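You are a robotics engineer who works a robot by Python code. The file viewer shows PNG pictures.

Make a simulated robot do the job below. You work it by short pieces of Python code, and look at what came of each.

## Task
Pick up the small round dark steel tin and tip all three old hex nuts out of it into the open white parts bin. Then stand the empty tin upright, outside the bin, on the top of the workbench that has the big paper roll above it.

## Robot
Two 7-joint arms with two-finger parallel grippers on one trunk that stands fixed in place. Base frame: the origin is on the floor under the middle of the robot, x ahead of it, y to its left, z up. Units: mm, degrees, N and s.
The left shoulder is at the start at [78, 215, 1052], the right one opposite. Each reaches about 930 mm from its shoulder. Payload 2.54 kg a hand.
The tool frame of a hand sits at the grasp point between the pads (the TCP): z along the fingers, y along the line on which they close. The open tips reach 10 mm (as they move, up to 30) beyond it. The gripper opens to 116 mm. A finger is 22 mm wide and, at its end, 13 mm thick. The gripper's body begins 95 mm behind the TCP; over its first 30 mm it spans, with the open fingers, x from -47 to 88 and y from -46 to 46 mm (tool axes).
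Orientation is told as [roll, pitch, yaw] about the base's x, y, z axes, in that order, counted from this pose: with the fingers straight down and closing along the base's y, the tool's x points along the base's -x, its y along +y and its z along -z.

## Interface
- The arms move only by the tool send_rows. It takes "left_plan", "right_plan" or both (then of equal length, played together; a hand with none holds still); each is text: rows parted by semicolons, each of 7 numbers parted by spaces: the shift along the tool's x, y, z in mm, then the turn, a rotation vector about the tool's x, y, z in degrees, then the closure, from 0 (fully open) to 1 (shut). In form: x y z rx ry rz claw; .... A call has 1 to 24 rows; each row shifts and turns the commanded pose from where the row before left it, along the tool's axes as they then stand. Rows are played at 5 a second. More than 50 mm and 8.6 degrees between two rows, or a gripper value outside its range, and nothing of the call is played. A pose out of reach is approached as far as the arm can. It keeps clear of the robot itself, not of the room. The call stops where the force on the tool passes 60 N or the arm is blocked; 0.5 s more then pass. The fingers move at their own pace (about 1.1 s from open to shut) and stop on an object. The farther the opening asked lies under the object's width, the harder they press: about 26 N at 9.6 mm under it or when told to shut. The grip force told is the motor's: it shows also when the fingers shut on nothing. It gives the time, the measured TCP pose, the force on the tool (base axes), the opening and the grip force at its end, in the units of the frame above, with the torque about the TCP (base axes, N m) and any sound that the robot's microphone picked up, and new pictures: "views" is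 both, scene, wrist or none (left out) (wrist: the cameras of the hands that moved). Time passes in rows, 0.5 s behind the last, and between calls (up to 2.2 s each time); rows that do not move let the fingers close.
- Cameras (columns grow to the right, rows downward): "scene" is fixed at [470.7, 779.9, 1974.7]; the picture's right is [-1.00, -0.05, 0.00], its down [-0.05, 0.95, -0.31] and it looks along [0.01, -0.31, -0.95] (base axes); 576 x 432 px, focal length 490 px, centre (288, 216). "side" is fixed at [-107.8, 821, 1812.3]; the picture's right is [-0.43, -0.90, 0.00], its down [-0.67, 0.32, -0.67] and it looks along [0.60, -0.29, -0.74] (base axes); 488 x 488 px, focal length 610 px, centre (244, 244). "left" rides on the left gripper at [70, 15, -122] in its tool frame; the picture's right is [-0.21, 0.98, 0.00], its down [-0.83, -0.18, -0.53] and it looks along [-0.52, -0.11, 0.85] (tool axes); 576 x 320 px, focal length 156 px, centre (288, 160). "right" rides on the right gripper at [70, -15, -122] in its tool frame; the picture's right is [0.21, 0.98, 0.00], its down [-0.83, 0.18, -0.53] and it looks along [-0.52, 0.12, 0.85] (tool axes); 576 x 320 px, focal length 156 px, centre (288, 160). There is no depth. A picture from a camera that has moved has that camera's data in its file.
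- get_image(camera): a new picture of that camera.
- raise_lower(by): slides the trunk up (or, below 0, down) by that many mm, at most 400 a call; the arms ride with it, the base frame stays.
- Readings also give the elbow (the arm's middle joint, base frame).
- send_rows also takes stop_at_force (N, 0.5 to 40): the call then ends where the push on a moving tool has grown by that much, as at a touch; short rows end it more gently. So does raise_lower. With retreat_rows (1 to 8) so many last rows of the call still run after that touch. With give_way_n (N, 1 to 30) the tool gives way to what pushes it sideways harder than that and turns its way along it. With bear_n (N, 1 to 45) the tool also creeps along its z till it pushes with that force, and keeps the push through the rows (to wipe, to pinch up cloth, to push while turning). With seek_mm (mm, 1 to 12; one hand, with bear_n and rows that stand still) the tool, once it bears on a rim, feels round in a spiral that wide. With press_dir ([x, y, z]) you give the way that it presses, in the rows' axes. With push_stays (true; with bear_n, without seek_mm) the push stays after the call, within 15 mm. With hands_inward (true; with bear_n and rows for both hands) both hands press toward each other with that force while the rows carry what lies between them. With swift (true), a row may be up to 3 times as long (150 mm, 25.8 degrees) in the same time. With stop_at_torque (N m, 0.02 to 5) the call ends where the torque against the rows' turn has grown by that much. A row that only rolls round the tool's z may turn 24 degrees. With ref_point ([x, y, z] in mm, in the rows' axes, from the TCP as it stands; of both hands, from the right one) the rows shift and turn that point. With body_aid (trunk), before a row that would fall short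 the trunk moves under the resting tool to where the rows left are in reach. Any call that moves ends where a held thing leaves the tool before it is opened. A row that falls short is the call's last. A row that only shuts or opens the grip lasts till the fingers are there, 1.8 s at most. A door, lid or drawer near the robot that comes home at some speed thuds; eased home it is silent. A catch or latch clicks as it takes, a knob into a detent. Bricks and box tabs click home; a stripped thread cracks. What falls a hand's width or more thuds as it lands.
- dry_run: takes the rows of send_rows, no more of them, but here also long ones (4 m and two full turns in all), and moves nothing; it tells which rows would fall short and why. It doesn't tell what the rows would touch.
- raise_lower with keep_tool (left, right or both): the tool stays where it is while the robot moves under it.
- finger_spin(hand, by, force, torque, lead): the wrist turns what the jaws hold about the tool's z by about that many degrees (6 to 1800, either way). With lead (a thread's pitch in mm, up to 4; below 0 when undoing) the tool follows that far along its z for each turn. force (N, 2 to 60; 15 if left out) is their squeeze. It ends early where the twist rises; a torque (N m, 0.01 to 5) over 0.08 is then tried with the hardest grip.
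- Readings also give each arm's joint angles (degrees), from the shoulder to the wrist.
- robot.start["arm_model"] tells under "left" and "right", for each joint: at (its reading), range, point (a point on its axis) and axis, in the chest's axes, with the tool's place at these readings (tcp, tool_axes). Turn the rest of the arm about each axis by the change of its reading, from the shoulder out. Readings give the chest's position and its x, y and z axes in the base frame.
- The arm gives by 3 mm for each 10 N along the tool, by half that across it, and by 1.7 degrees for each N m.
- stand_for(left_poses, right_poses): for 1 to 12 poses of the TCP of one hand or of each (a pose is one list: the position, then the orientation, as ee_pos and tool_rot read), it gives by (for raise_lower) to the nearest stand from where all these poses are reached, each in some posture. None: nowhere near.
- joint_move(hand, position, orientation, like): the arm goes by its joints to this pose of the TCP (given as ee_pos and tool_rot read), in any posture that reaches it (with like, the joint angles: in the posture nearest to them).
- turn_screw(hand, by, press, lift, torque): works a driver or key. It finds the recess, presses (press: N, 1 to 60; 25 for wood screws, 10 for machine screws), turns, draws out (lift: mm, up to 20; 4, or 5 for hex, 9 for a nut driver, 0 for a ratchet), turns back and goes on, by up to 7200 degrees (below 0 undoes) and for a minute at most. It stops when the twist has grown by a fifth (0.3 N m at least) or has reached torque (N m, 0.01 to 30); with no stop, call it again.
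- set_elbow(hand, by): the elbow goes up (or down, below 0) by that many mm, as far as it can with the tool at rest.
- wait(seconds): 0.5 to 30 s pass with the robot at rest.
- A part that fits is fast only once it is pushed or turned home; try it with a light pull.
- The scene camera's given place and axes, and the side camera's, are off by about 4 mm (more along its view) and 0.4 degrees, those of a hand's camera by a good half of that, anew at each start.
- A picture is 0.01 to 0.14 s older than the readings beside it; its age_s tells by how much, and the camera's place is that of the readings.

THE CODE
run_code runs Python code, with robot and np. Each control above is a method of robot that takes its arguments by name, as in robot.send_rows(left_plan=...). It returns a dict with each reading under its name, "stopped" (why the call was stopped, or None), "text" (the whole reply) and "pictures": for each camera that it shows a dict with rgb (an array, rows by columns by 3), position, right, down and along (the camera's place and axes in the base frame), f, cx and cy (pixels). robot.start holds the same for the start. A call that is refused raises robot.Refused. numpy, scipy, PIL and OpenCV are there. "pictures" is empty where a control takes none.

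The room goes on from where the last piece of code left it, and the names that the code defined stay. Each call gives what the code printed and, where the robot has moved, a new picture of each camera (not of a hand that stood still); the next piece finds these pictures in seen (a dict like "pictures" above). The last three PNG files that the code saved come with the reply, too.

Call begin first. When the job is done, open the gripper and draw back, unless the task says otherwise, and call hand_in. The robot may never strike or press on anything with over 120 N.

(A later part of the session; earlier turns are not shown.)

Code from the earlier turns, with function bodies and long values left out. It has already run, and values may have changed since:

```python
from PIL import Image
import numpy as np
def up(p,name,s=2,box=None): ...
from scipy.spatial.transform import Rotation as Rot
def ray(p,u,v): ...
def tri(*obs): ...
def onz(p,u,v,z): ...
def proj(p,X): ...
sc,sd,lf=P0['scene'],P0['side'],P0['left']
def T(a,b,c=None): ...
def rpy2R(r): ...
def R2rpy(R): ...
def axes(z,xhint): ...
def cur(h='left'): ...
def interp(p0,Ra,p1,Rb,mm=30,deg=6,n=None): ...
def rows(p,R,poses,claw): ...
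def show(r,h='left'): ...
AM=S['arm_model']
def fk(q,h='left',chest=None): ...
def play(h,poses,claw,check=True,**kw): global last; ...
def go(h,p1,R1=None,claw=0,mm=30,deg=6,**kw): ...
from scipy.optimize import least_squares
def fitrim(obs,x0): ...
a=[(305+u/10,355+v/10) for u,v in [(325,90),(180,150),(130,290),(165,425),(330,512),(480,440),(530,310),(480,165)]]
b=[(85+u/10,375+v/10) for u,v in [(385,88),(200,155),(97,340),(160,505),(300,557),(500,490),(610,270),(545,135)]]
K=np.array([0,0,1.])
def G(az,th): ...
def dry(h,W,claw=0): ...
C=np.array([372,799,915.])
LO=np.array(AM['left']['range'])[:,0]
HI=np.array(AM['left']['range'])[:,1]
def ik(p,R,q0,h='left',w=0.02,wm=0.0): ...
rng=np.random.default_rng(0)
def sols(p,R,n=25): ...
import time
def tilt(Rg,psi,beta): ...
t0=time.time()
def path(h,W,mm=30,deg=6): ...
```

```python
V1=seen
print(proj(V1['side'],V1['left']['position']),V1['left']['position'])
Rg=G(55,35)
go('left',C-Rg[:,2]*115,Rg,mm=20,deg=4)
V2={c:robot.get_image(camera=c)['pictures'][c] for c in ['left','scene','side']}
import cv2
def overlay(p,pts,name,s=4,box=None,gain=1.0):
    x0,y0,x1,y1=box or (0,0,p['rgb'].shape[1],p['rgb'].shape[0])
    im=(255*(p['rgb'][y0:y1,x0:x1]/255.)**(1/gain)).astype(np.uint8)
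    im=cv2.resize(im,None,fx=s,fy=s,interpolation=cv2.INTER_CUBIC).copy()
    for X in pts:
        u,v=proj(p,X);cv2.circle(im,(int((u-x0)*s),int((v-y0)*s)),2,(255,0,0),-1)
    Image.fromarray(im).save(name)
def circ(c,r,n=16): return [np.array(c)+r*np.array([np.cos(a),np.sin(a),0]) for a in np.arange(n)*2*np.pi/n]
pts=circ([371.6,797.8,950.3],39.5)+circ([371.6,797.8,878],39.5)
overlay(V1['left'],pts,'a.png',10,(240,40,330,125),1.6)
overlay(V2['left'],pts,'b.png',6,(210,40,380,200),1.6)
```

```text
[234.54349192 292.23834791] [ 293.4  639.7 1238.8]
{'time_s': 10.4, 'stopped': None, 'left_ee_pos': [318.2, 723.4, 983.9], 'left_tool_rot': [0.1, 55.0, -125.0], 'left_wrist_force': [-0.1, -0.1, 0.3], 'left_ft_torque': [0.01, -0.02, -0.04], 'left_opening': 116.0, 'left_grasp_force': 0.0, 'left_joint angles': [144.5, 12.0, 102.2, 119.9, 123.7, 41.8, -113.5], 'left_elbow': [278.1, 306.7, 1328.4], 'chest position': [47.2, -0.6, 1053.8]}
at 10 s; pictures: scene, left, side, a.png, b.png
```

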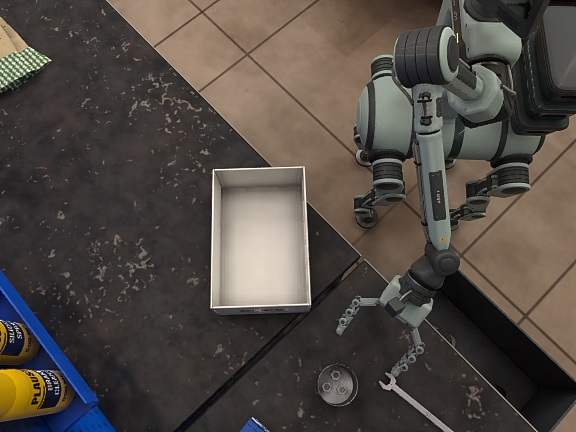

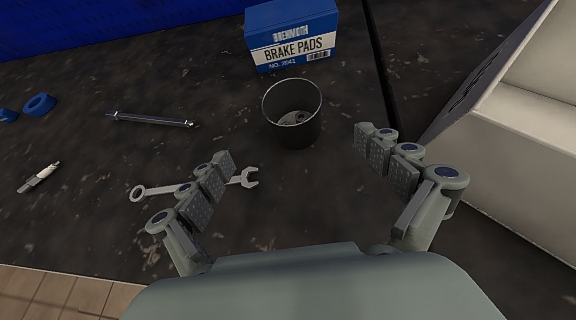

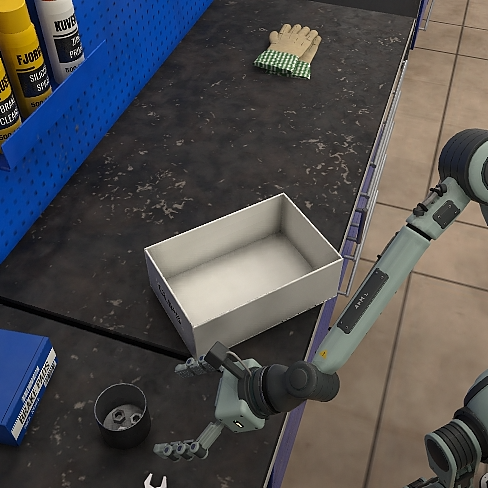

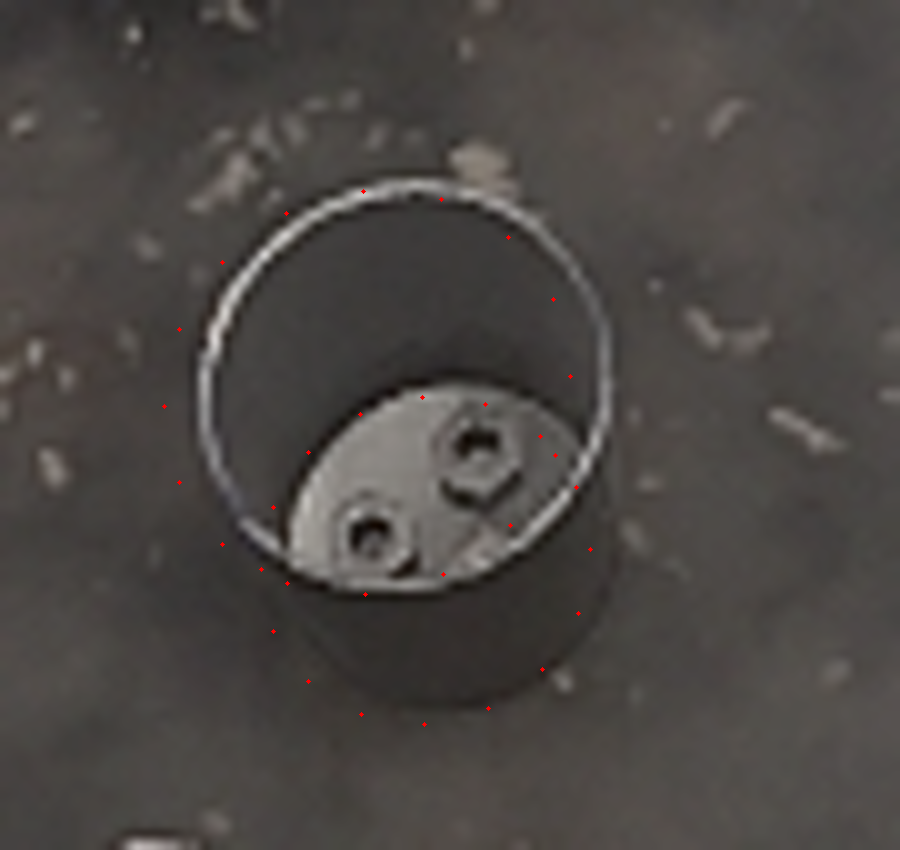

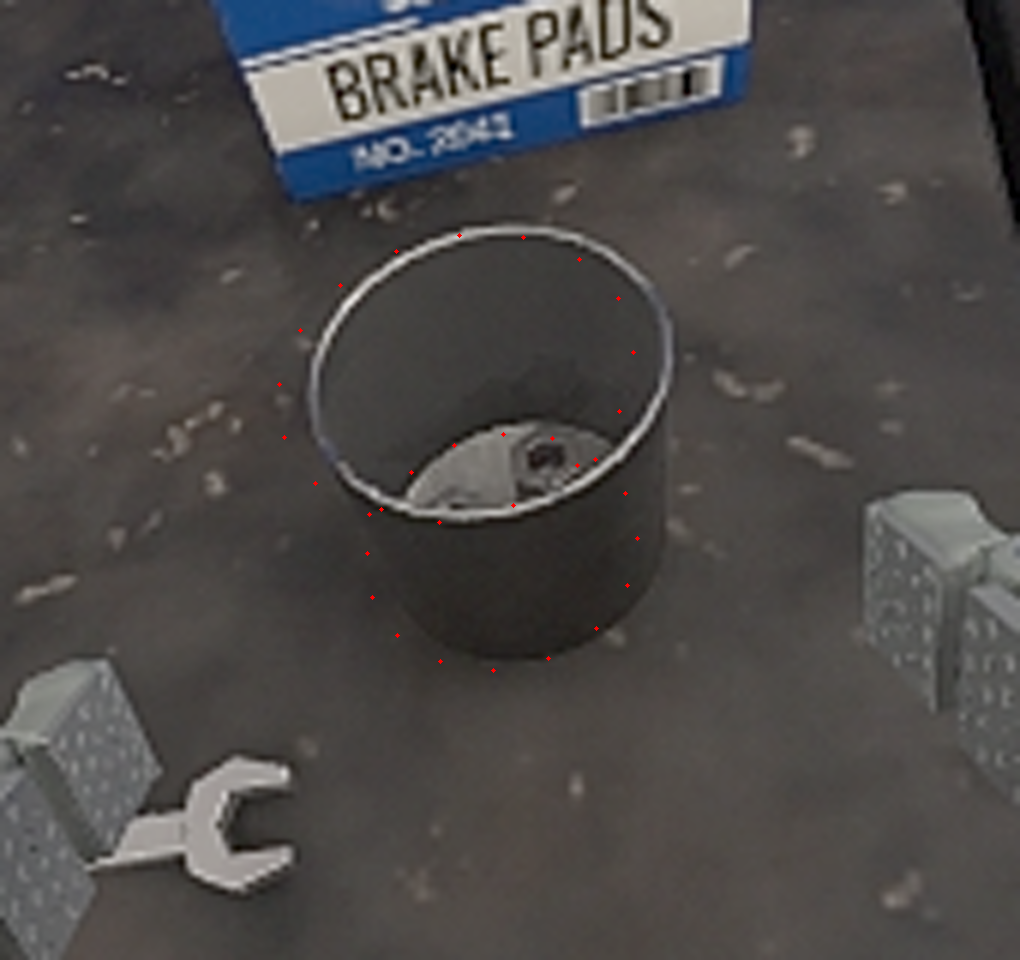

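```python
a1=[(240+u/10,40+v/10) for u,v in [(415,186),(280,235),(205,385),(250,530),(380,587),(530,535),(607,375),(550,238)]]
a2=[(210+u/6,40+v/6) for u,v in [(520,230),(380,275),(314,390),(360,485),(470,515),(600,465),(670,345),(620,258)]]
print(fitrim([(V1['left'],a1),(V2['left'],a2)],[372,799,948,40]))
print(fitrim([(V1['left'],a1),(V2['left'],a2),(sc,a),(sd,b)],[372,799,948,40]))
# fingertip corners in tool frame, assuming pad planes y=+-58
p,R=cur()
for (u,v),yy in [((865,505),58),((865,632),58),((105,665),-58),((160,770),-58)]:
    o,d=ray(V2['left'],210+u/6,40+v/6);o=R.T@(o-p);d=R.T@d
    print(np.round(o+d*(yy-o[1])/d[1],1))
print('bottom front',[onz(V2['left'],210+520/6,40+660/6,z) for z in (875,880,885)],[onz(V1['left'],240+450/10,40+710/10,z) for z in (875,880,885)])
print('speck',tri((V1['left'],240+56.2,40+68.1),(V2['left'],210+615/6,40+637/6)),tri((V1['left'],240+80.5,40+43),(V2['left'],210+820/6,40+452/6)),tri((V1['left'],240+5.2,40+46.8),(V2['left'],210+214/6,40+483/6)))
```

```text
(array([377.2, 792.8, 950.8,  39. ]), np.float64(0.39))
(array([375.2, 796.4, 947.8,  39.6]), np.float64(2.82))
[13.9 58.   3.3]
[-5.8 58.   2.9]
[  9.4 -58.   10.9]
[-12.5 -58.   12. ]
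bottom front [array([351.5, 768.1, 875. ]), array([350.3, 765.9, 880. ]), array([349.1, 763.7, 885. ])] [array([350.6, 768.8, 875. ]), array([349.8, 767. , 880. ]), array([349. , 765.2, 885. ])]
speck (array([372.3, 752. , 880.4]), [0.1, 0.1]) (array([451. , 750.7, 881.4]), [0.5, 0.5]) (array([326.3, 881.3, 880.8]), [0.2, 0.2])
at 10 s; pictures: none, as the robot has not moved
```

```python
C=np.array([375.5,794.5,916.])
r=play('left',path('left',[(C-Rg[:,2]*80,Rg),(C,Rg)],mm=12),0,stop_at_force=6)
```

```text
{'time_s': 15.5, 'stopped': None, 'left_ee_pos': [373.0, 794.2, 912.6], 'left_tool_rot': [0.1, 55.0, -124.9], 'left_wrist_force': [-0.4, 0.3, 0.5], 'left_ft_torque': [0.0, -0.03, -0.02], 'left_opening': 116.0, 'left_grasp_force': 0.0, 'left_joint angles': [133.5, 24.0, 111.4, 103.2, 132.0, 38.1, -113.6], 'left_elbow': [307.9, 375.3, 1264.5], 'chest position': [48.6, -0.6, 1051.9]}
at 15 s; pictures: scene, left, side
```

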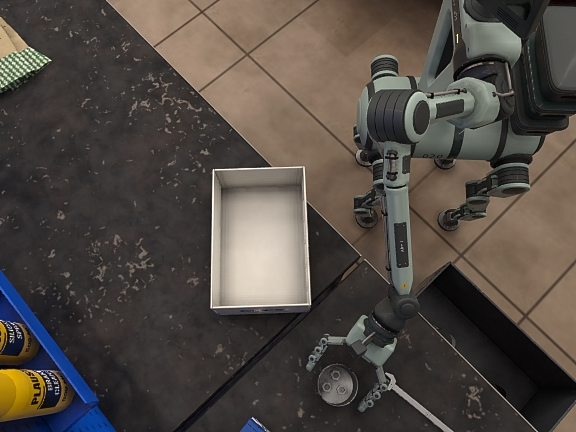

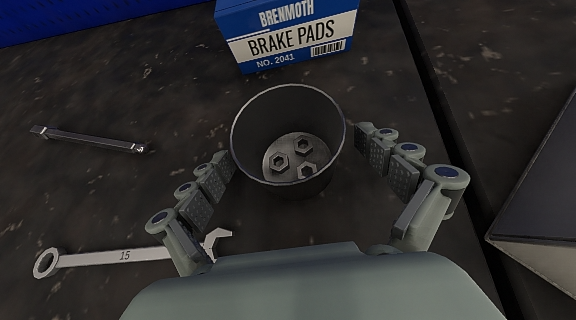

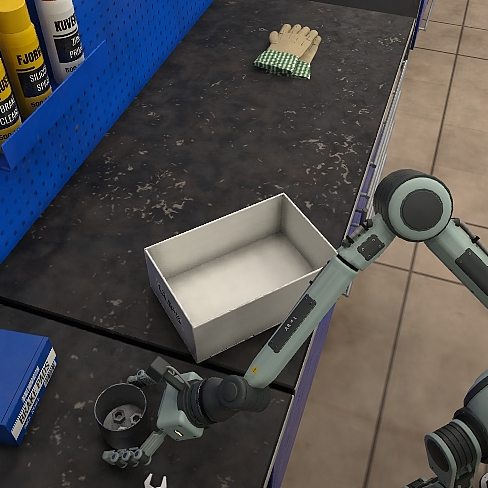

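```python
V3=seen
overlay(V3['left'],circ([375.5,794.5,950],39.5)+circ([375.5,794.5,880],39.5),'a.png',6,(195,60,400,220),1.6)
overlay(V3['scene'],[],'b.png',8,(290,320,410,425),1.4)
```

```text
at 15 s; pictures: a.png, b.png
```

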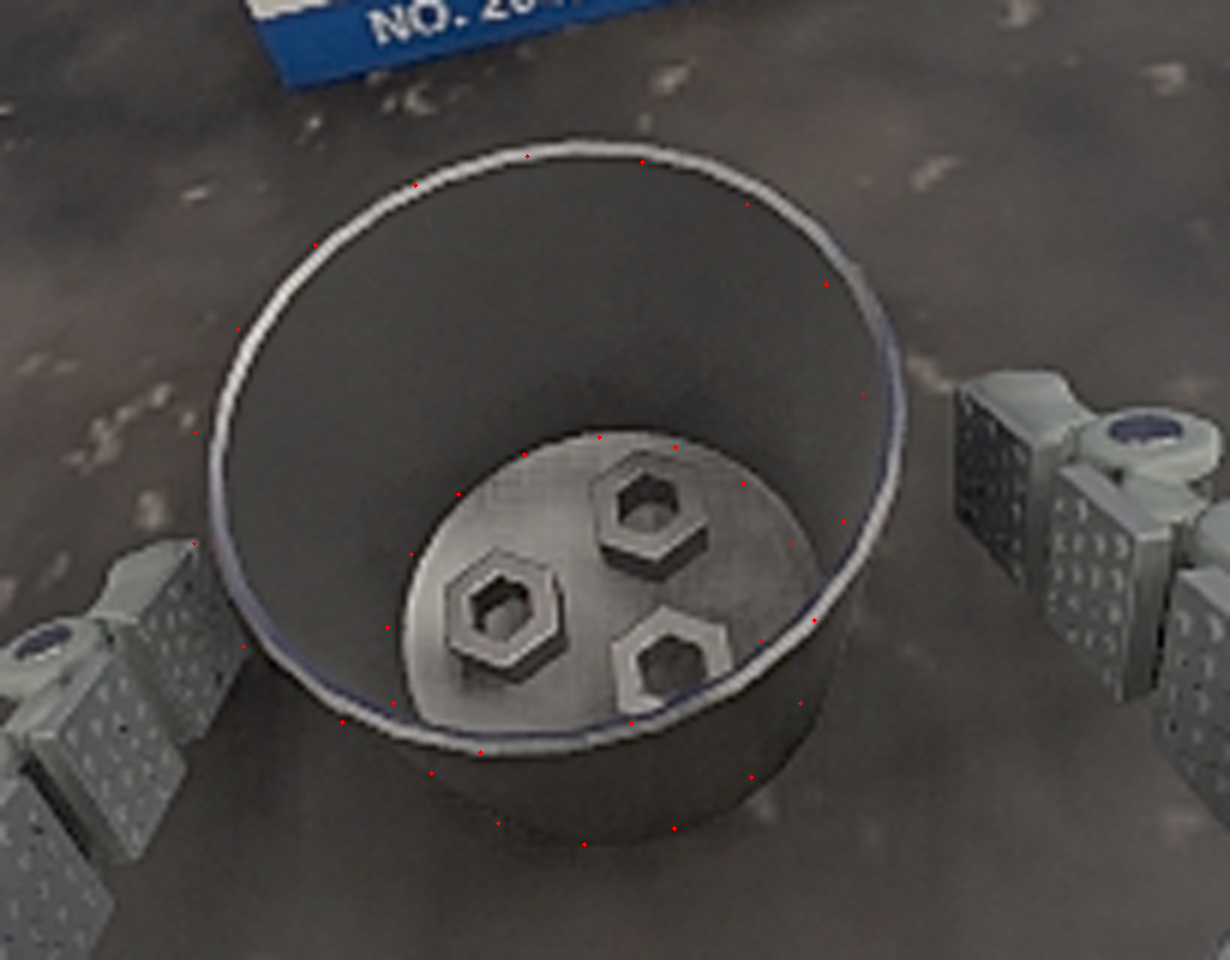

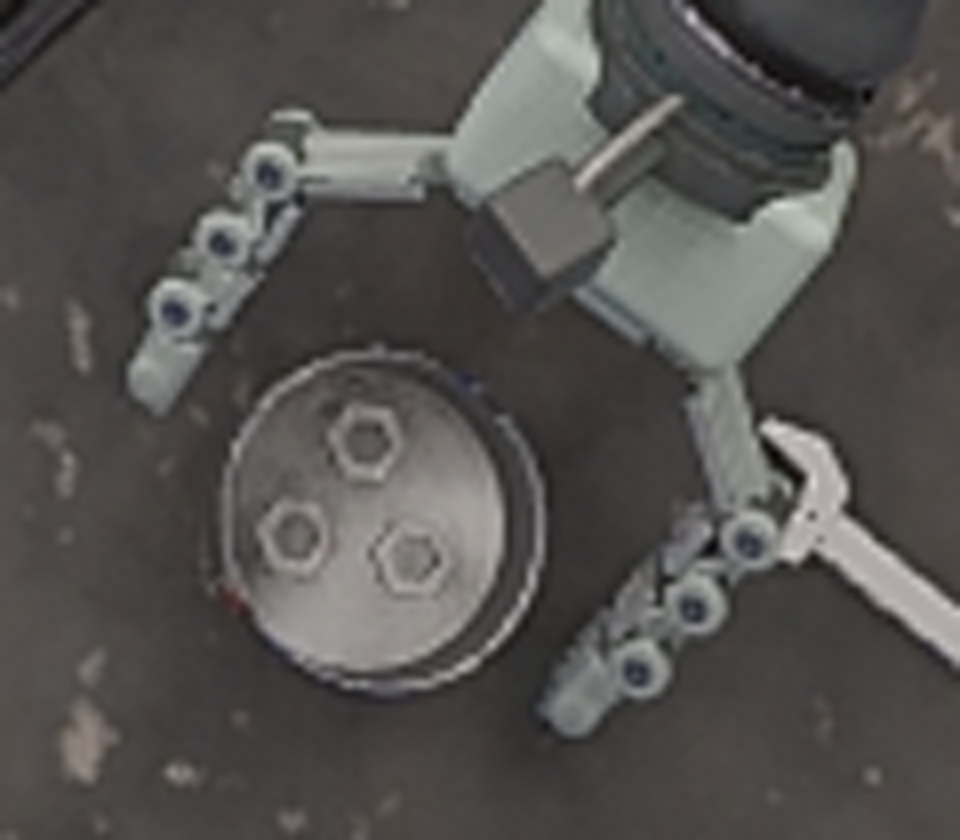

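```python
p,R=cur()
f=np.array([np.cos(np.radians(55)),np.sin(np.radians(55)),0])
tgt=p+R[:,1]*3+f*3+K*3.5
play('left',[(tgt,R),(tgt,R)],0)
for c in (0.15,0.25):
    last=robot.send_rows(left_plan='0 0 0 0 0 0 %.2f'%c)
show(last)
last=robot.send_rows(left_plan='0 0 0 0 0 0 0.33;0 0 0 0 0 0 0.4;0 0 0 0 0 0 0.5;0 0 0 0 0 0 0.6;0 0 0 0 0 0 0.6;0 0 0 0 0 0 0.6');show(last)
```

```text
{'time_s': 16.1, 'stopped': None, 'left_ee_pos': [377.3, 795.0, 917.2], 'left_tool_rot': [0.1, 54.8, -124.9], 'left_wrist_force': [-0.1, -0.2, 0.2], 'left_ft_torque': [-0.02, -0.01, 0.0], 'left_opening': 116.0, 'left_grasp_force': 0.0, 'left_joint angles': [133.7, 23.7, 111.5, 102.6, 131.1, 37.3, -112.5], 'left_elbow': [310.0, 373.2, 1261.7], 'chest position': [48.6, -0.6, 1051.9]}
{'time_s': 17.7, 'stopped': None, 'left_ee_pos': [377.3, 795.0, 917.4], 'left_tool_rot': [0.2, 55.0, -124.9], 'left_wrist_force': [0.8, -0.5, 0.9], 'left_ft_torque': [0.01, -0.02, 0.02], 'left_opening': 86.6, 'left_grasp_force': 0.2, 'left_joint angles': [133.8, 23.7, 111.4, 102.6, 131.1, 37.3, -112.5], 'left_elbow': [310.0, 373.2, 1261.7], 'chest position': [48.6, -0.6, 1051.9]}
{'time_s': 19.7, 'stopped': None, 'left_ee_pos': [377.2, 795.0, 917.6], 'left_tool_rot': [0.2, 54.9, -124.9], 'left_wrist_force': [-0.1, 0.3, 0.3], 'left_ft_torque': [-0.01, -0.01, 0.02], 'left_opening': 79.1, 'left_grasp_force': 24.1, 'left_joint angles': [133.8, 23.7, 111.4, 102.6, 131.1, 37.3, -112.5], 'left_elbow': [310.0, 373.2, 1261.7], 'chest position': [48.6, -0.6, 1051.9]}
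at 20 s; pictures: scene, left, side
```

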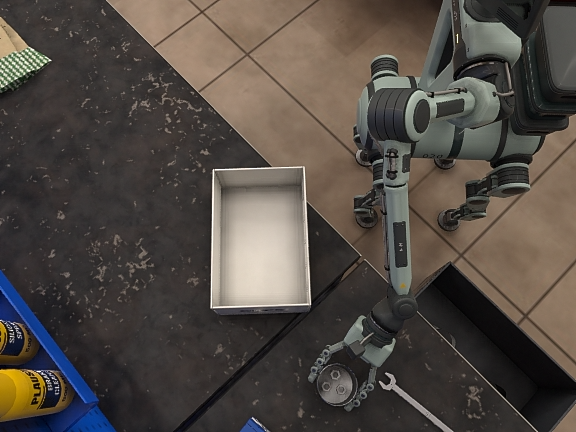

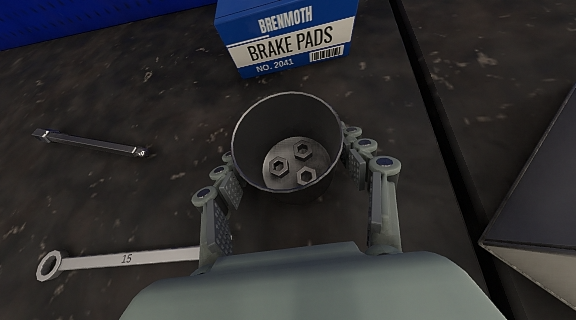

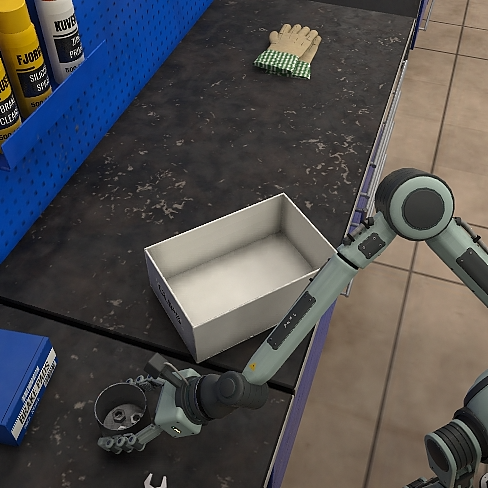

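```python
V4=seen
pg,Rgr=cur()
CL=0.6
play('left',path('left',[(pg+[0,0,20],Rgr)],mm=7)+interp(pg+[0,0,20],Rgr,pg+[0,0,170],Rgr,mm=18),CL)
w=robot.wait(seconds=1.0);show(w);last=w
pl_=robot.get_image(camera='left')['pictures']['left']
Image.fromarray(np.hstack([V4['left']['rgb'][70:230,190:410],pl_['rgb'][70:230,190:410]])).resize((1320,480),Image.LANCZOS).save('a.png')
```

```text
{'time_s': 22.6, 'stopped': None, 'left_ee_pos': [378.1, 794.4, 1085.6], 'left_tool_rot': [0.2, 54.9, -124.9], 'left_wrist_force': [0.8, 0.0, -1.9], 'left_ft_torque': [-0.03, 0.0, 0.01], 'left_opening': 79.1, 'left_grasp_force': 23.7, 'left_joint angles': [149.0, 13.8, 102.2, 95.8, 89.9, 32.2, -77.1], 'left_elbow': [256.4, 317.5, 1335.3], 'chest position': [48.5, 0.6, 1052.4]}
{'time_s': 23.6, 'stopped': None, 'left_ee_pos': [378.0, 794.4, 1085.2], 'left_tool_rot': [0.2, 54.9, -124.9], 'left_wrist_force': [-0.1, 1.0, -0.9], 'left_ft_torque': [0.02, 0.0, -0.01], 'left_opening': 79.1, 'left_grasp_force': 24.8, 'left_joint angles': [149.0, 13.8, 102.2, 95.8, 90.0, 32.2, -77.2], 'left_elbow': [256.0, 319.2, 1336.9], 'chest position': [48.5, 0.5, 1052.4]}
at 24 s; pictures: scene, left, side, a.png
```

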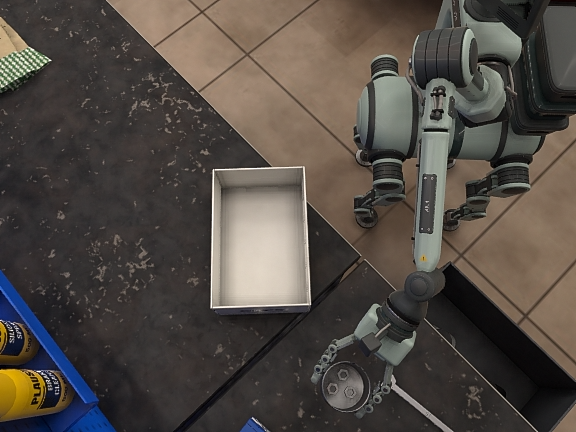

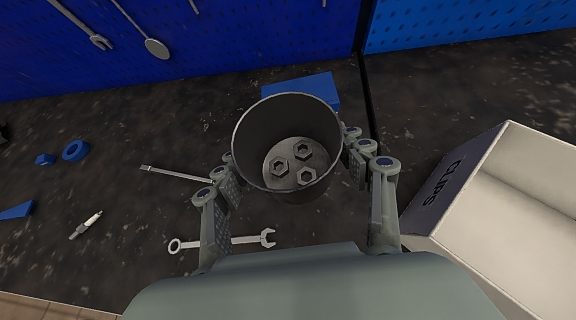

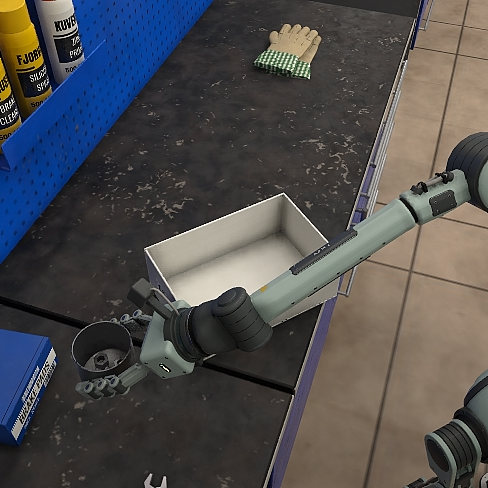

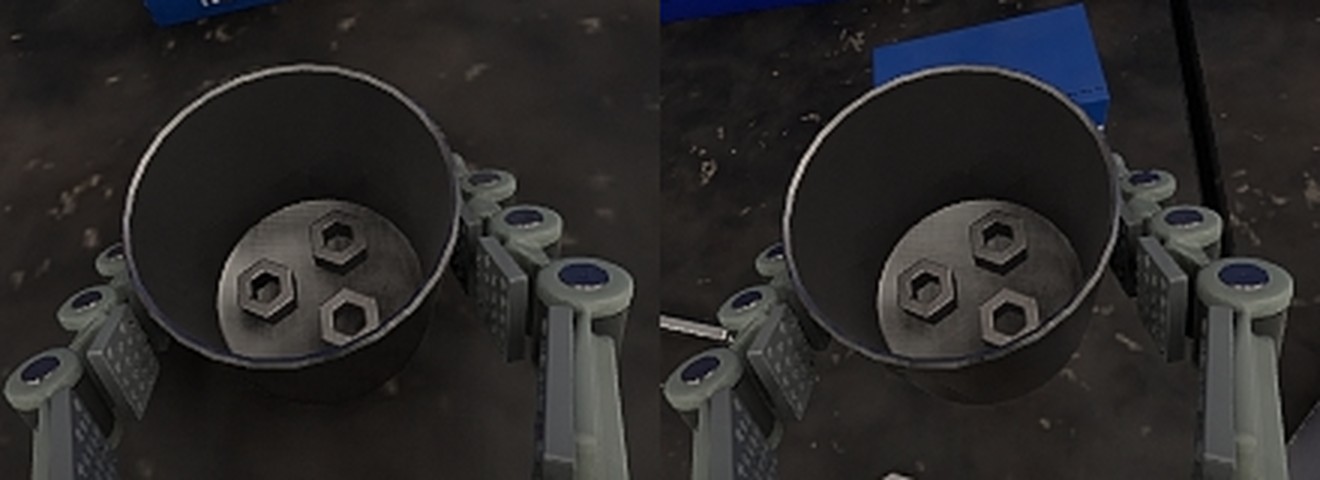

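```python
BC=np.array([544.5,505.5]);ba=np.radians(4.2);BX=np.array([np.cos(ba),np.sin(ba)]);BY=np.array([-np.sin(ba),np.cos(ba)]);RIM=989
def boxpts(x,y,z,n=5): return np.array([[a,b,c] for a in np.linspace(*x,n) for b in np.linspace(*y,n) for c in np.linspace(*z,n)])
aT=Rgr.T@K; nT=np.cross(aT,[0,1,0]); nT*=np.sign(nT[2])
tinpts=np.array([aT*h+41*(np.cos(t)*nT+np.sin(t)*np.array([0,1,0])) for h in (-38,0,33) for t in np.arange(24)*np.pi/12])
lipT=aT*33+nT*40
parts={'body':boxpts((-47,50),(-50,50),(-160,-95)),'cam':boxpts((55,100),(-5,35),(-160,-105)),'fing':boxpts((-16,16),(-72,72),(-70,20)),'wrist':boxpts((-45,45),(-45,45),(-290,-160)),'tin':tinpts}
def clear(p,R):
    o={}
    for k_,P in parts.items():
        W=P@R.T+p;u=(W[:,:2]-BC)@BX;v=(W[:,:2]-BC)@BY
        du=np.abs(u)-100;dv=np.abs(v)-151
        dxy=np.where((du<0)&(dv<0),-np.maximum(du,dv),np.hypot(np.maximum(du,0),np.maximum(dv,0)))
        o[k_]=int(np.hypot(dxy,np.maximum(W[:,2]-RIM,0)).min())
    return o
psi=120
Rp=G(psi,35)
PW=[([560,475,1075],0),([562,470,1055],30),([565,465,1038],60),([567,460,1025],90),([568,458,1020],110),([568,458,1020],125),([568,458,1024],135)]
for q,b_ in PW:
    Q=tilt(Rp,psi,b_);print(b_,clear(np.array(q,float),Q),np.round(q+Q@lipT))
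W=[([470,640,1095],G(90,35))]+[(q,tilt(Rp,psi,b_)) for q,b_ in PW]
print(dry('left',W,CL))
print(dry('left',W+[([565,465,1060],tilt(Rp,psi,70)),([560,475,1085],Rp),([790,280,1085],G(35,35)),([790,280,917],G(35,35))],CL))
```

```text
0 {'body': 102, 'cam': 193, 'fing': 66, 'wrist': 141, 'tin': 66} [ 540.  510. 1108.]
30 {'body': 132, 'cam': 192, 'fing': 44, 'wrist': 192, 'tin': 51} [ 536.  514. 1064.]
60 {'body': 147, 'cam': 159, 'fing': 32, 'wrist': 210, 'tin': 40} [ 541.  507. 1020.]
90 {'body': 91, 'cam': 83, 'fing': 19, 'wrist': 143, 'tin': 35} [551. 489. 985.]
110 {'body': 52, 'cam': 41, 'fing': 13, 'wrist': 86, 'tin': 38} [559. 473. 971.]
125 {'body': 31, 'cam': 18, 'fing': 13, 'wrist': 44, 'tin': 44} [566. 462. 968.]
135 {'body': 13, 'cam': 27, 'fing': 17, 'wrist': 19, 'tin': 46} [570. 454. 972.]
every row is in reach
every row is in reach
at 24 s; pictures: scene, side
```

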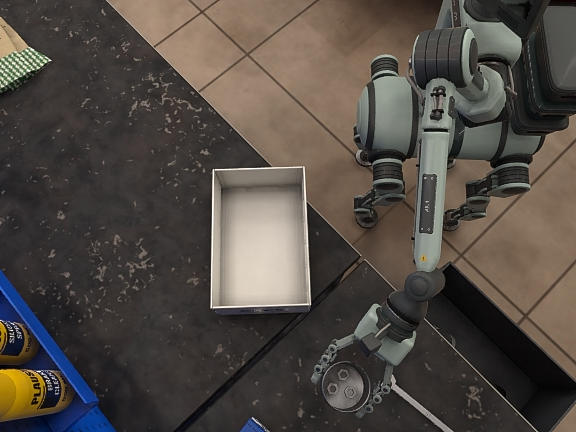

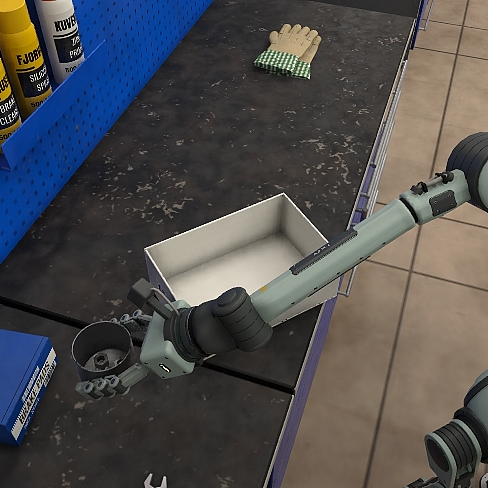

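```python
play('left',path('left',[([470,640,1095],G(90,35)),([558,478,1080],Rp)],mm=18,deg=3.5),CL)
```

```text
{'time_s': 28.4, 'stopped': None, 'left_ee_pos': [560.9, 480.1, 1081.6], 'left_tool_rot': [-0.5, 55.2, -60.1], 'left_wrist_force': [0.2, 0.1, -1.4], 'left_ft_torque': [0.04, -0.01, 0.01], 'left_opening': 79.1, 'left_grasp_force': 24.3, 'left_joint angles': [96.7, -20.3, 72.2, 62.8, 40.3, 92.2, 65.7], 'left_elbow': [409.4, 110.4, 1096.7], 'chest position': [47.4, -0.1, 1050.6]}
at 28 s; pictures: scene, left, side
```

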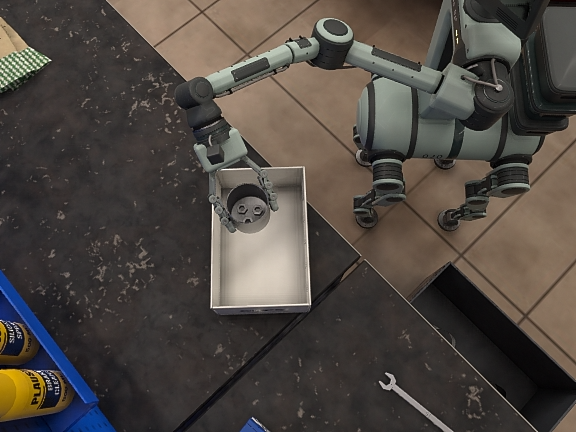

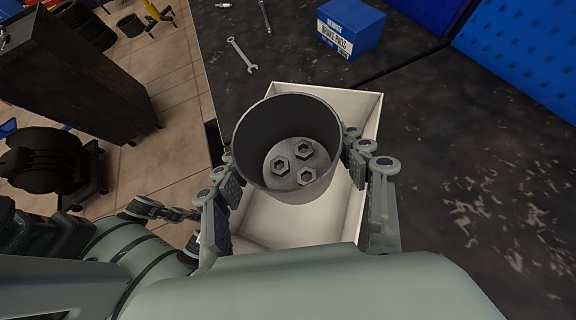

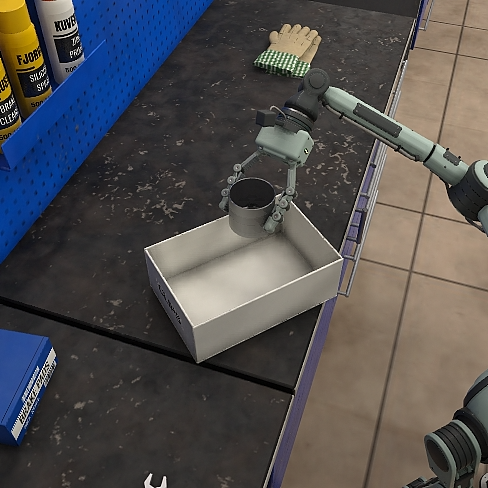

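```python
PW=[([558,474,1058],30),([558,468,1042],60),([559,463,1032],90),([560,460,1028],110),([560,460,1028],125),([560,460,1034],135)]
for q,b_ in PW:
    Q=tilt(Rp,psi,b_);print(b_,clear(np.array(q,float),Q),np.round(q+Q@lipT))
play('left',path('left',[(q,tilt(Rp,psi,b_)) for q,b_ in PW[:2]],mm=10,deg=3),CL)
def armclear():
    _,_,P=fk(last['left_joint angles']);out=[]
    for A,B in [(P[1],P[3]),(P[3],P[5])]:
        W=np.linspace(A,B,30);u=(W[:,:2]-BC)@BX;v=(W[:,:2]-BC)@BY
        dxy=np.hypot(np.maximum(np.abs(u)-100,0),np.maximum(np.abs(v)-151,0))
        db=np.hypot(np.maximum(0,(835-W[:,0]-W[:,1])/1.414),np.maximum(0,W[:,2]-880))
        out.append((int(np.hypot(dxy,np.maximum(W[:,2]-RIM,0)).min()),int(db.min())))
    return out
print('axis distance to (bin, bench): upper arm, forearm',armclear())
```

```text
30 {'body': 135, 'cam': 196, 'fing': 49, 'wrist': 194, 'tin': 56} [ 532.  518. 1067.]
60 {'body': 148, 'cam': 160, 'fing': 38, 'wrist': 213, 'tin': 48} [ 534.  510. 1024.]
90 {'body': 95, 'cam': 84, 'fing': 30, 'wrist': 148, 'tin': 46} [543. 492. 992.]
110 {'body': 56, 'cam': 46, 'fing': 24, 'wrist': 93, 'tin': 48} [551. 475. 979.]
125 {'body': 32, 'cam': 16, 'fing': 24, 'wrist': 51, 'tin': 55} [558. 464. 976.]
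135 {'body': 19, 'cam': 24, 'fing': 30, 'wrist': 28, 'tin': 58} [562. 456. 982.]
{'time_s': 32.9, 'stopped': None, 'left_ee_pos': [557.5, 468.3, 1042.9], 'left_tool_rot': [0.5, -5.2, -60.3], 'left_wrist_force': [0.2, 0.9, -1.0], 'left_ft_torque': [0.03, 0.03, 0.0], 'left_opening': 79.1, 'left_grasp_force': 24.1, 'left_joint angles': [117.2, -7.4, 92.6, 71.4, 69.1, 102.0, 55.2], 'left_elbow': [391.5, 191.1, 1213.6], 'chest position': [48.6, 1.0, 1053.3]}
axis distance to (bin, bench): upper arm, forearm [(275, 372), (251, 361)]
at 33 s; pictures: scene, left, side
```

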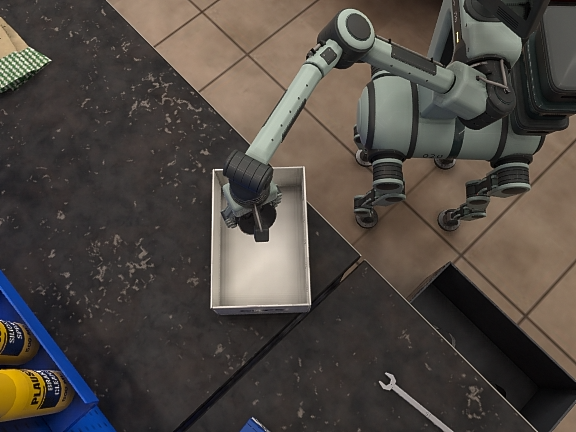

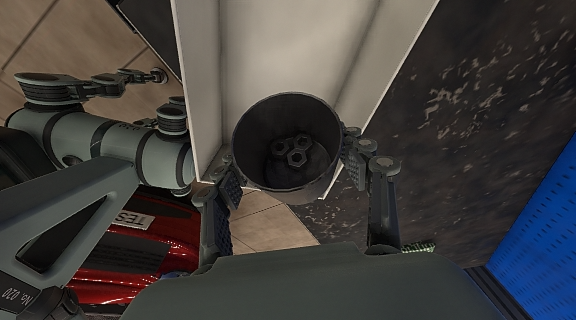

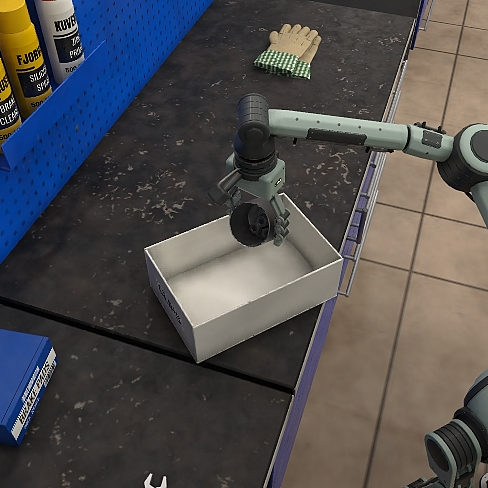

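```python
play('left',path('left',[(q,tilt(Rp,psi,b_)) for q,b_ in PW[2:4]],mm=6,deg=2.3),CL,stop_at_force=8)
print(last['text'][-400:])
print(armclear(),clear(*cur()))
```

```text
{'time_s': 37.7, 'stopped': None, 'left_ee_pos': [559.9, 460.5, 1026.8], 'left_tool_rot': [-0.5, -55.1, -59.5], 'left_wrist_force': [0.8, -0.4, -1.5], 'left_ft_torque': [-0.05, -0.01, 0.0], 'left_opening': 79.1, 'left_grasp_force': 24.4, 'left_joint angles': [131.0, 16.0, 120.0, 74.1, 78.5, 106.8, 50.2], 'left_elbow': [335.0, 328.3, 1264.4], 'chest position': [47.6, 0.7, 1052.5]}
  >> heard: thud
[0.03, 0.0, 0.02]
right_opening: 115.9
right_grasp_force: 0.0
right_joint angles: [129.4, 53.2, -87.9, 98.1, -70.3, 46.3, -169.7]
right_elbow: [251.4, -483.4, 1195.5]
left joints allow a turn about the tool's z of: [230.0, -120.0]
trunk travel left (down, up): [-289.0, 0.0]
chest position: [47.6, 0.7, 1052.5]
chest axes: [[1.0, 0.0, -0.0001], [0.0, 1.0, -0.0003], [0.0001, 0.0003, 1.0]]
heard: thud
[(291, 374), (172, 281)] {'body': 55, 'cam': 45, 'fing': 23, 'wrist': 92, 'tin': 48}
at 38 s; pictures: scene, left, side
```

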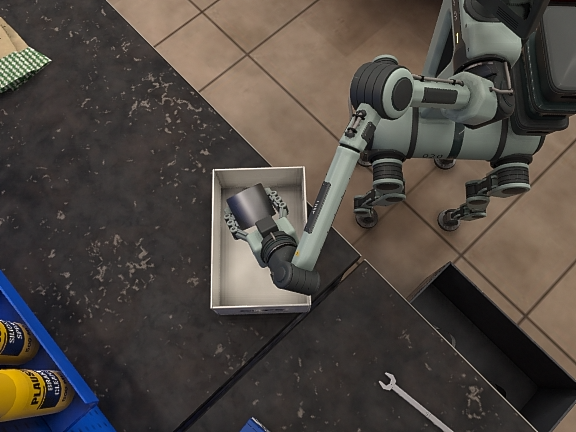

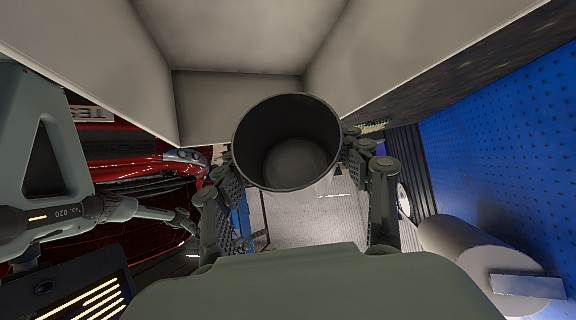

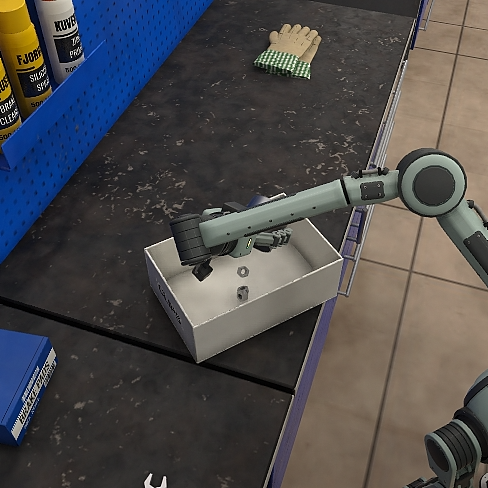

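```python
last=robot.wait(seconds=1.0);show(last)
V5={c:robot.get_image(camera=c)['pictures'][c] for c in ['left','scene','side']}
overlay(V5['left'],[],'a.png',6,(210,70,370,210),2.0)
overlay(V5['side'],[],'b.png',5,(135,180,355,370),1.0)
```

```text
{'time_s': 39.6, 'stopped': None, 'left_ee_pos': [558.4, 459.2, 1026.6], 'left_tool_rot': [-0.6, -55.0, -59.6], 'left_wrist_force': [0.3, -0.1, -0.9], 'left_ft_torque': [0.02, 0.02, 0.01], 'left_opening': 79.1, 'left_grasp_force': 24.4, 'left_joint angles': [131.0, 15.9, 120.0, 74.1, 78.5, 106.7, 50.2], 'left_elbow': [335.6, 328.3, 1262.6], 'chest position': [47.6, 0.5, 1052.5]}
at 40 s; pictures: scene, side, a.png, b.png
```

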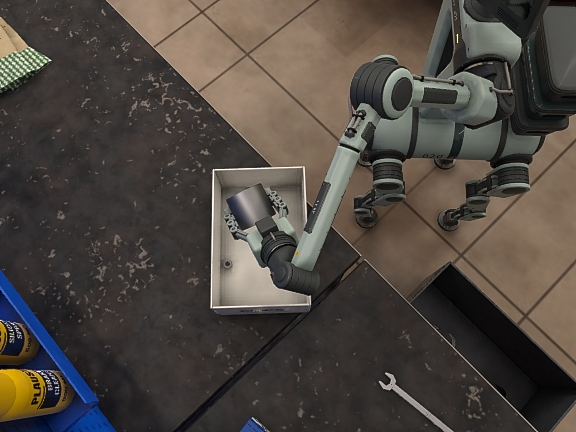

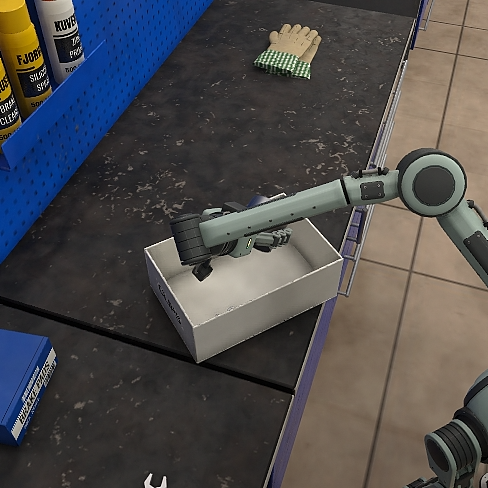

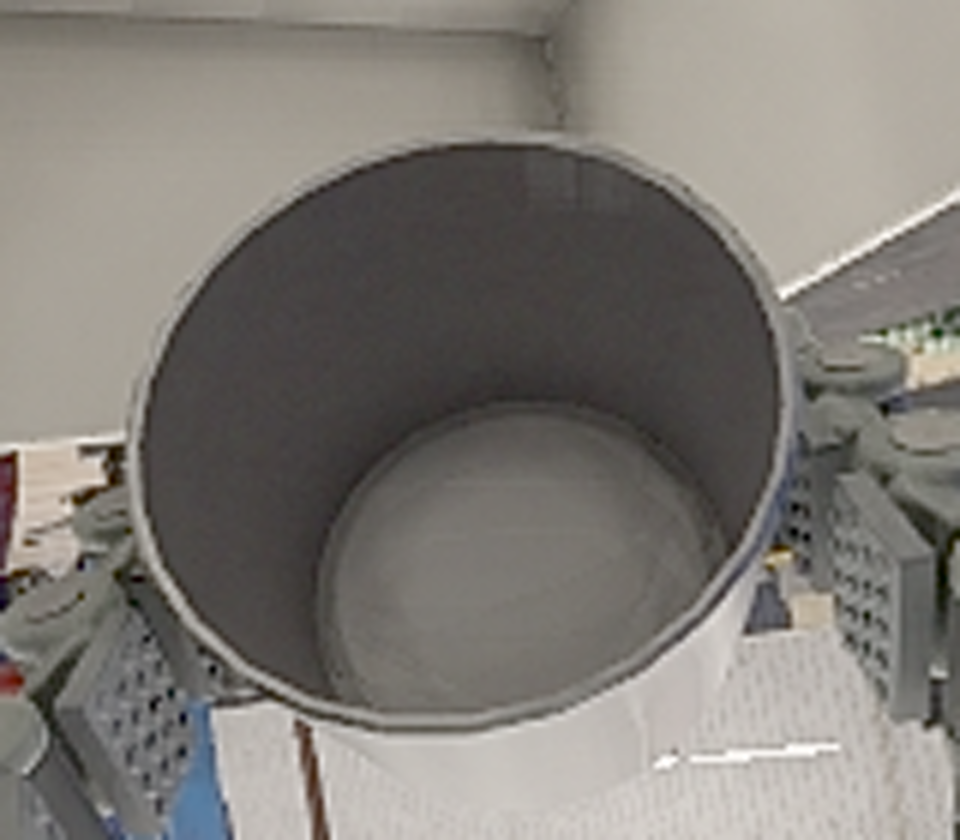

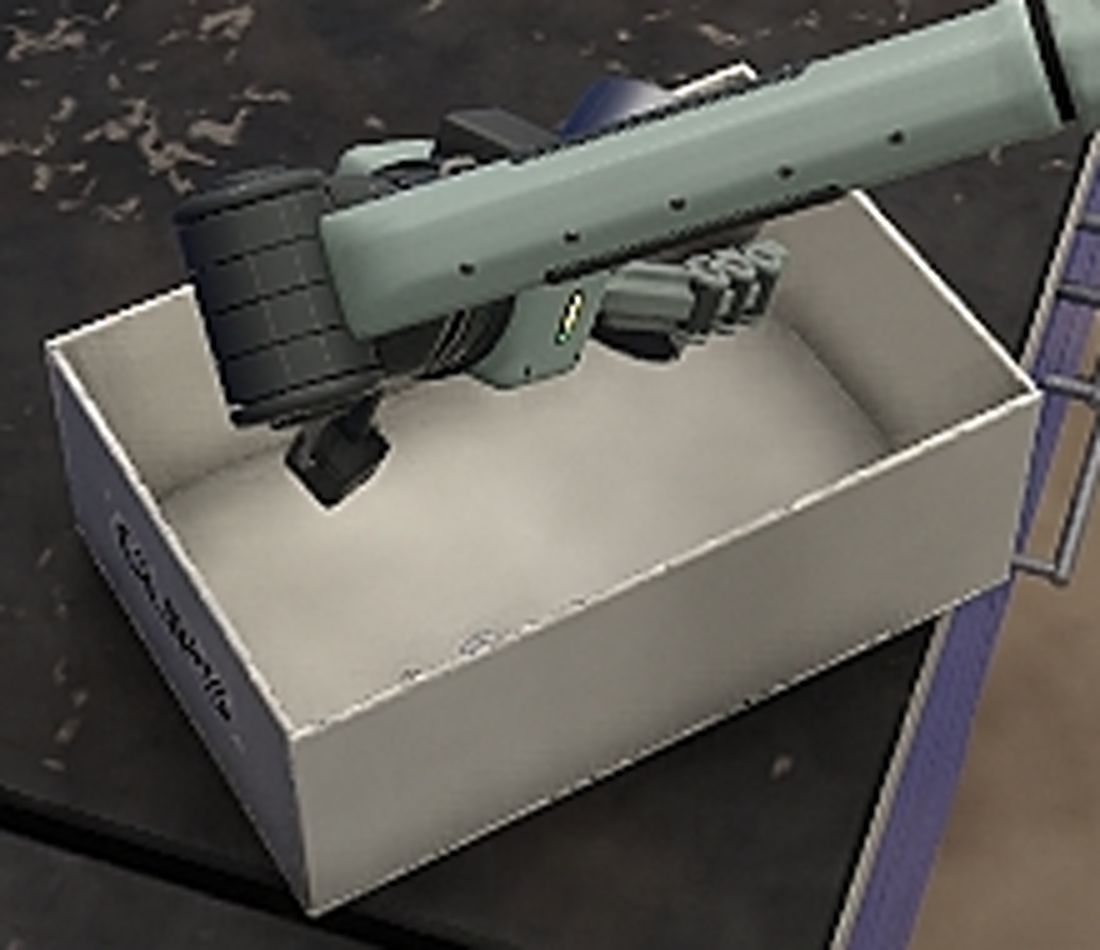

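```python
play('left',path('left',[([559,463,1040],tilt(Rp,psi,90)),([558,468,1060],tilt(Rp,psi,60)),([558,474,1090],Rp)],mm=15,deg=5),CL)
V6={c:robot.get_image(camera=c)['pictures'][c] for c in ['left','scene','side']}
overlay(V6['scene'],[],'a.png',6,(190,150,330,330),1.0)
```

```text
{'time_s': 44.9, 'stopped': None, 'left_ee_pos': [559.6, 473.7, 1090.4], 'left_tool_rot': [0.4, 55.3, -59.5], 'left_wrist_force': [0.0, 0.4, -1.7], 'left_ft_torque': [0.0, 0.01, -0.01], 'left_opening': 79.1, 'left_grasp_force': 24.3, 'left_joint angles': [103.2, -22.1, 83.6, 62.9, 30.6, 89.2, 70.6], 'left_elbow': [399.7, 100.8, 1129.9], 'chest position': [47.4, 0.6, 1052.6]}
at 45 s; pictures: scene, left, side, a.png
```

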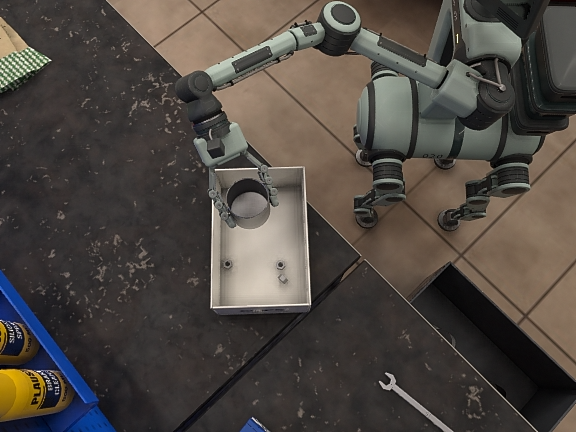

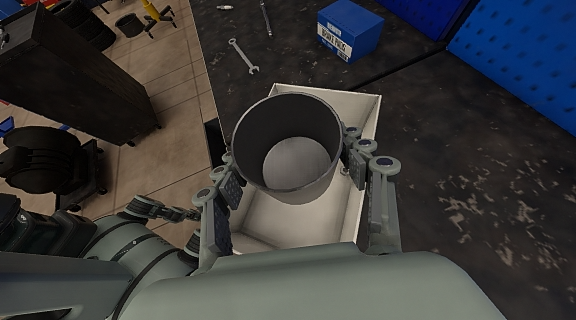

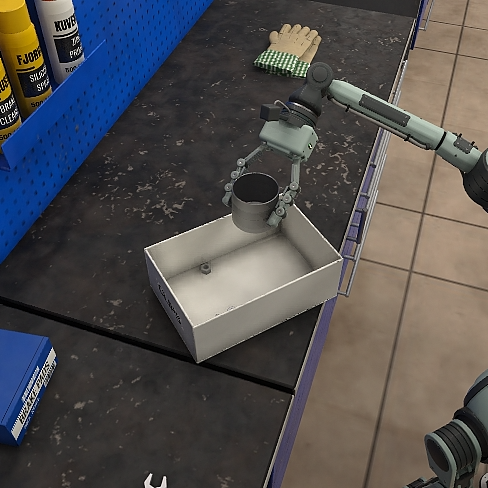

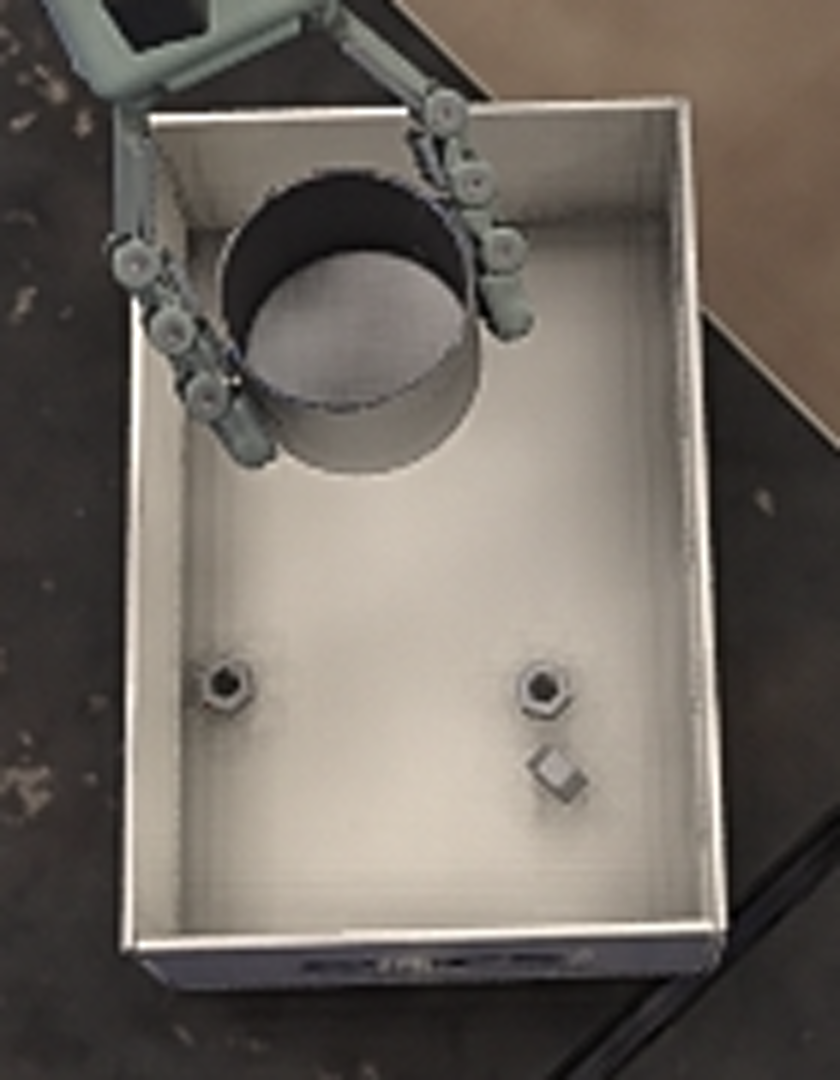

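```python
Rs=Rot.from_euler('z',-5,degrees=True).as_matrix()@Rgr   # same lean as at pick-up
D=np.array([795,285.])
W=[([*D,1090],Rs),([*D,915],Rs),(np.array([*D,917])-Rs[:,2]*110,Rs)]
print(dry('left',W,CL))
print([clear(p_,R_) for p_,R_ in path('left',W,mm=60,deg=15)])
play('left',path('left',[([*D,1090],Rs),([*D,975],Rs)],mm=20,deg=4),CL)
print(armclear())
```

```text
every row is in reach
[{'body': 117, 'cam': 206, 'fing': 78, 'wrist': 168, 'tin': 64}, {'body': 129, 'cam': 206, 'fing': 77, 'wrist': 189, 'tin': 63}, {'body': 141, 'cam': 209, 'fing': 77, 'wrist': 204, 'tin': 63}, {'body': 153, 'cam': 220, 'fing': 76, 'wrist': 215, 'tin': 66}, {'body': 163, 'cam': 236, 'fing': 86, 'wrist': 224, 'tin': 93}, {'body': 174, 'cam': 257, 'fing': 120, 'wrist': 229, 'tin': 134}, {'body': 142, 'cam': 213, 'fing': 92, 'wrist': 194, 'tin': 118}, {'body': 122, 'cam': 177, 'fing': 84, 'wrist': 168, 'tin': 118}, {'body': 110, 'cam': 156, 'fing': 84, 'wrist': 144, 'tin': 118}, {'body': 135, 'cam': 178, 'fing': 84, 'wrist': 184, 'tin': 116}, {'body': 174, 'cam': 212, 'fing': 90, 'wrist': 228, 'tin': 126}]
{'time_s': 50.0, 'stopped': None, 'left_ee_pos': [794.7, 283.1, 974.5], 'left_tool_rot': [0.5, 55.0, -129.6], 'left_wrist_force': [0.5, -0.5, -0.6], 'left_ft_torque': [0.0, 0.01, -0.04], 'left_opening': 79.1, 'left_grasp_force': 24.4, 'left_joint angles': [62.9, -13.0, 6.5, 66.0, 126.8, 86.2, 37.0], 'left_elbow': [390.5, 137.1, 919.8], 'chest position': [48.6, -0.4, 1053.6]}
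[(219, 218), (209, 177)]
at 50 s; pictures: scene, left, side
```

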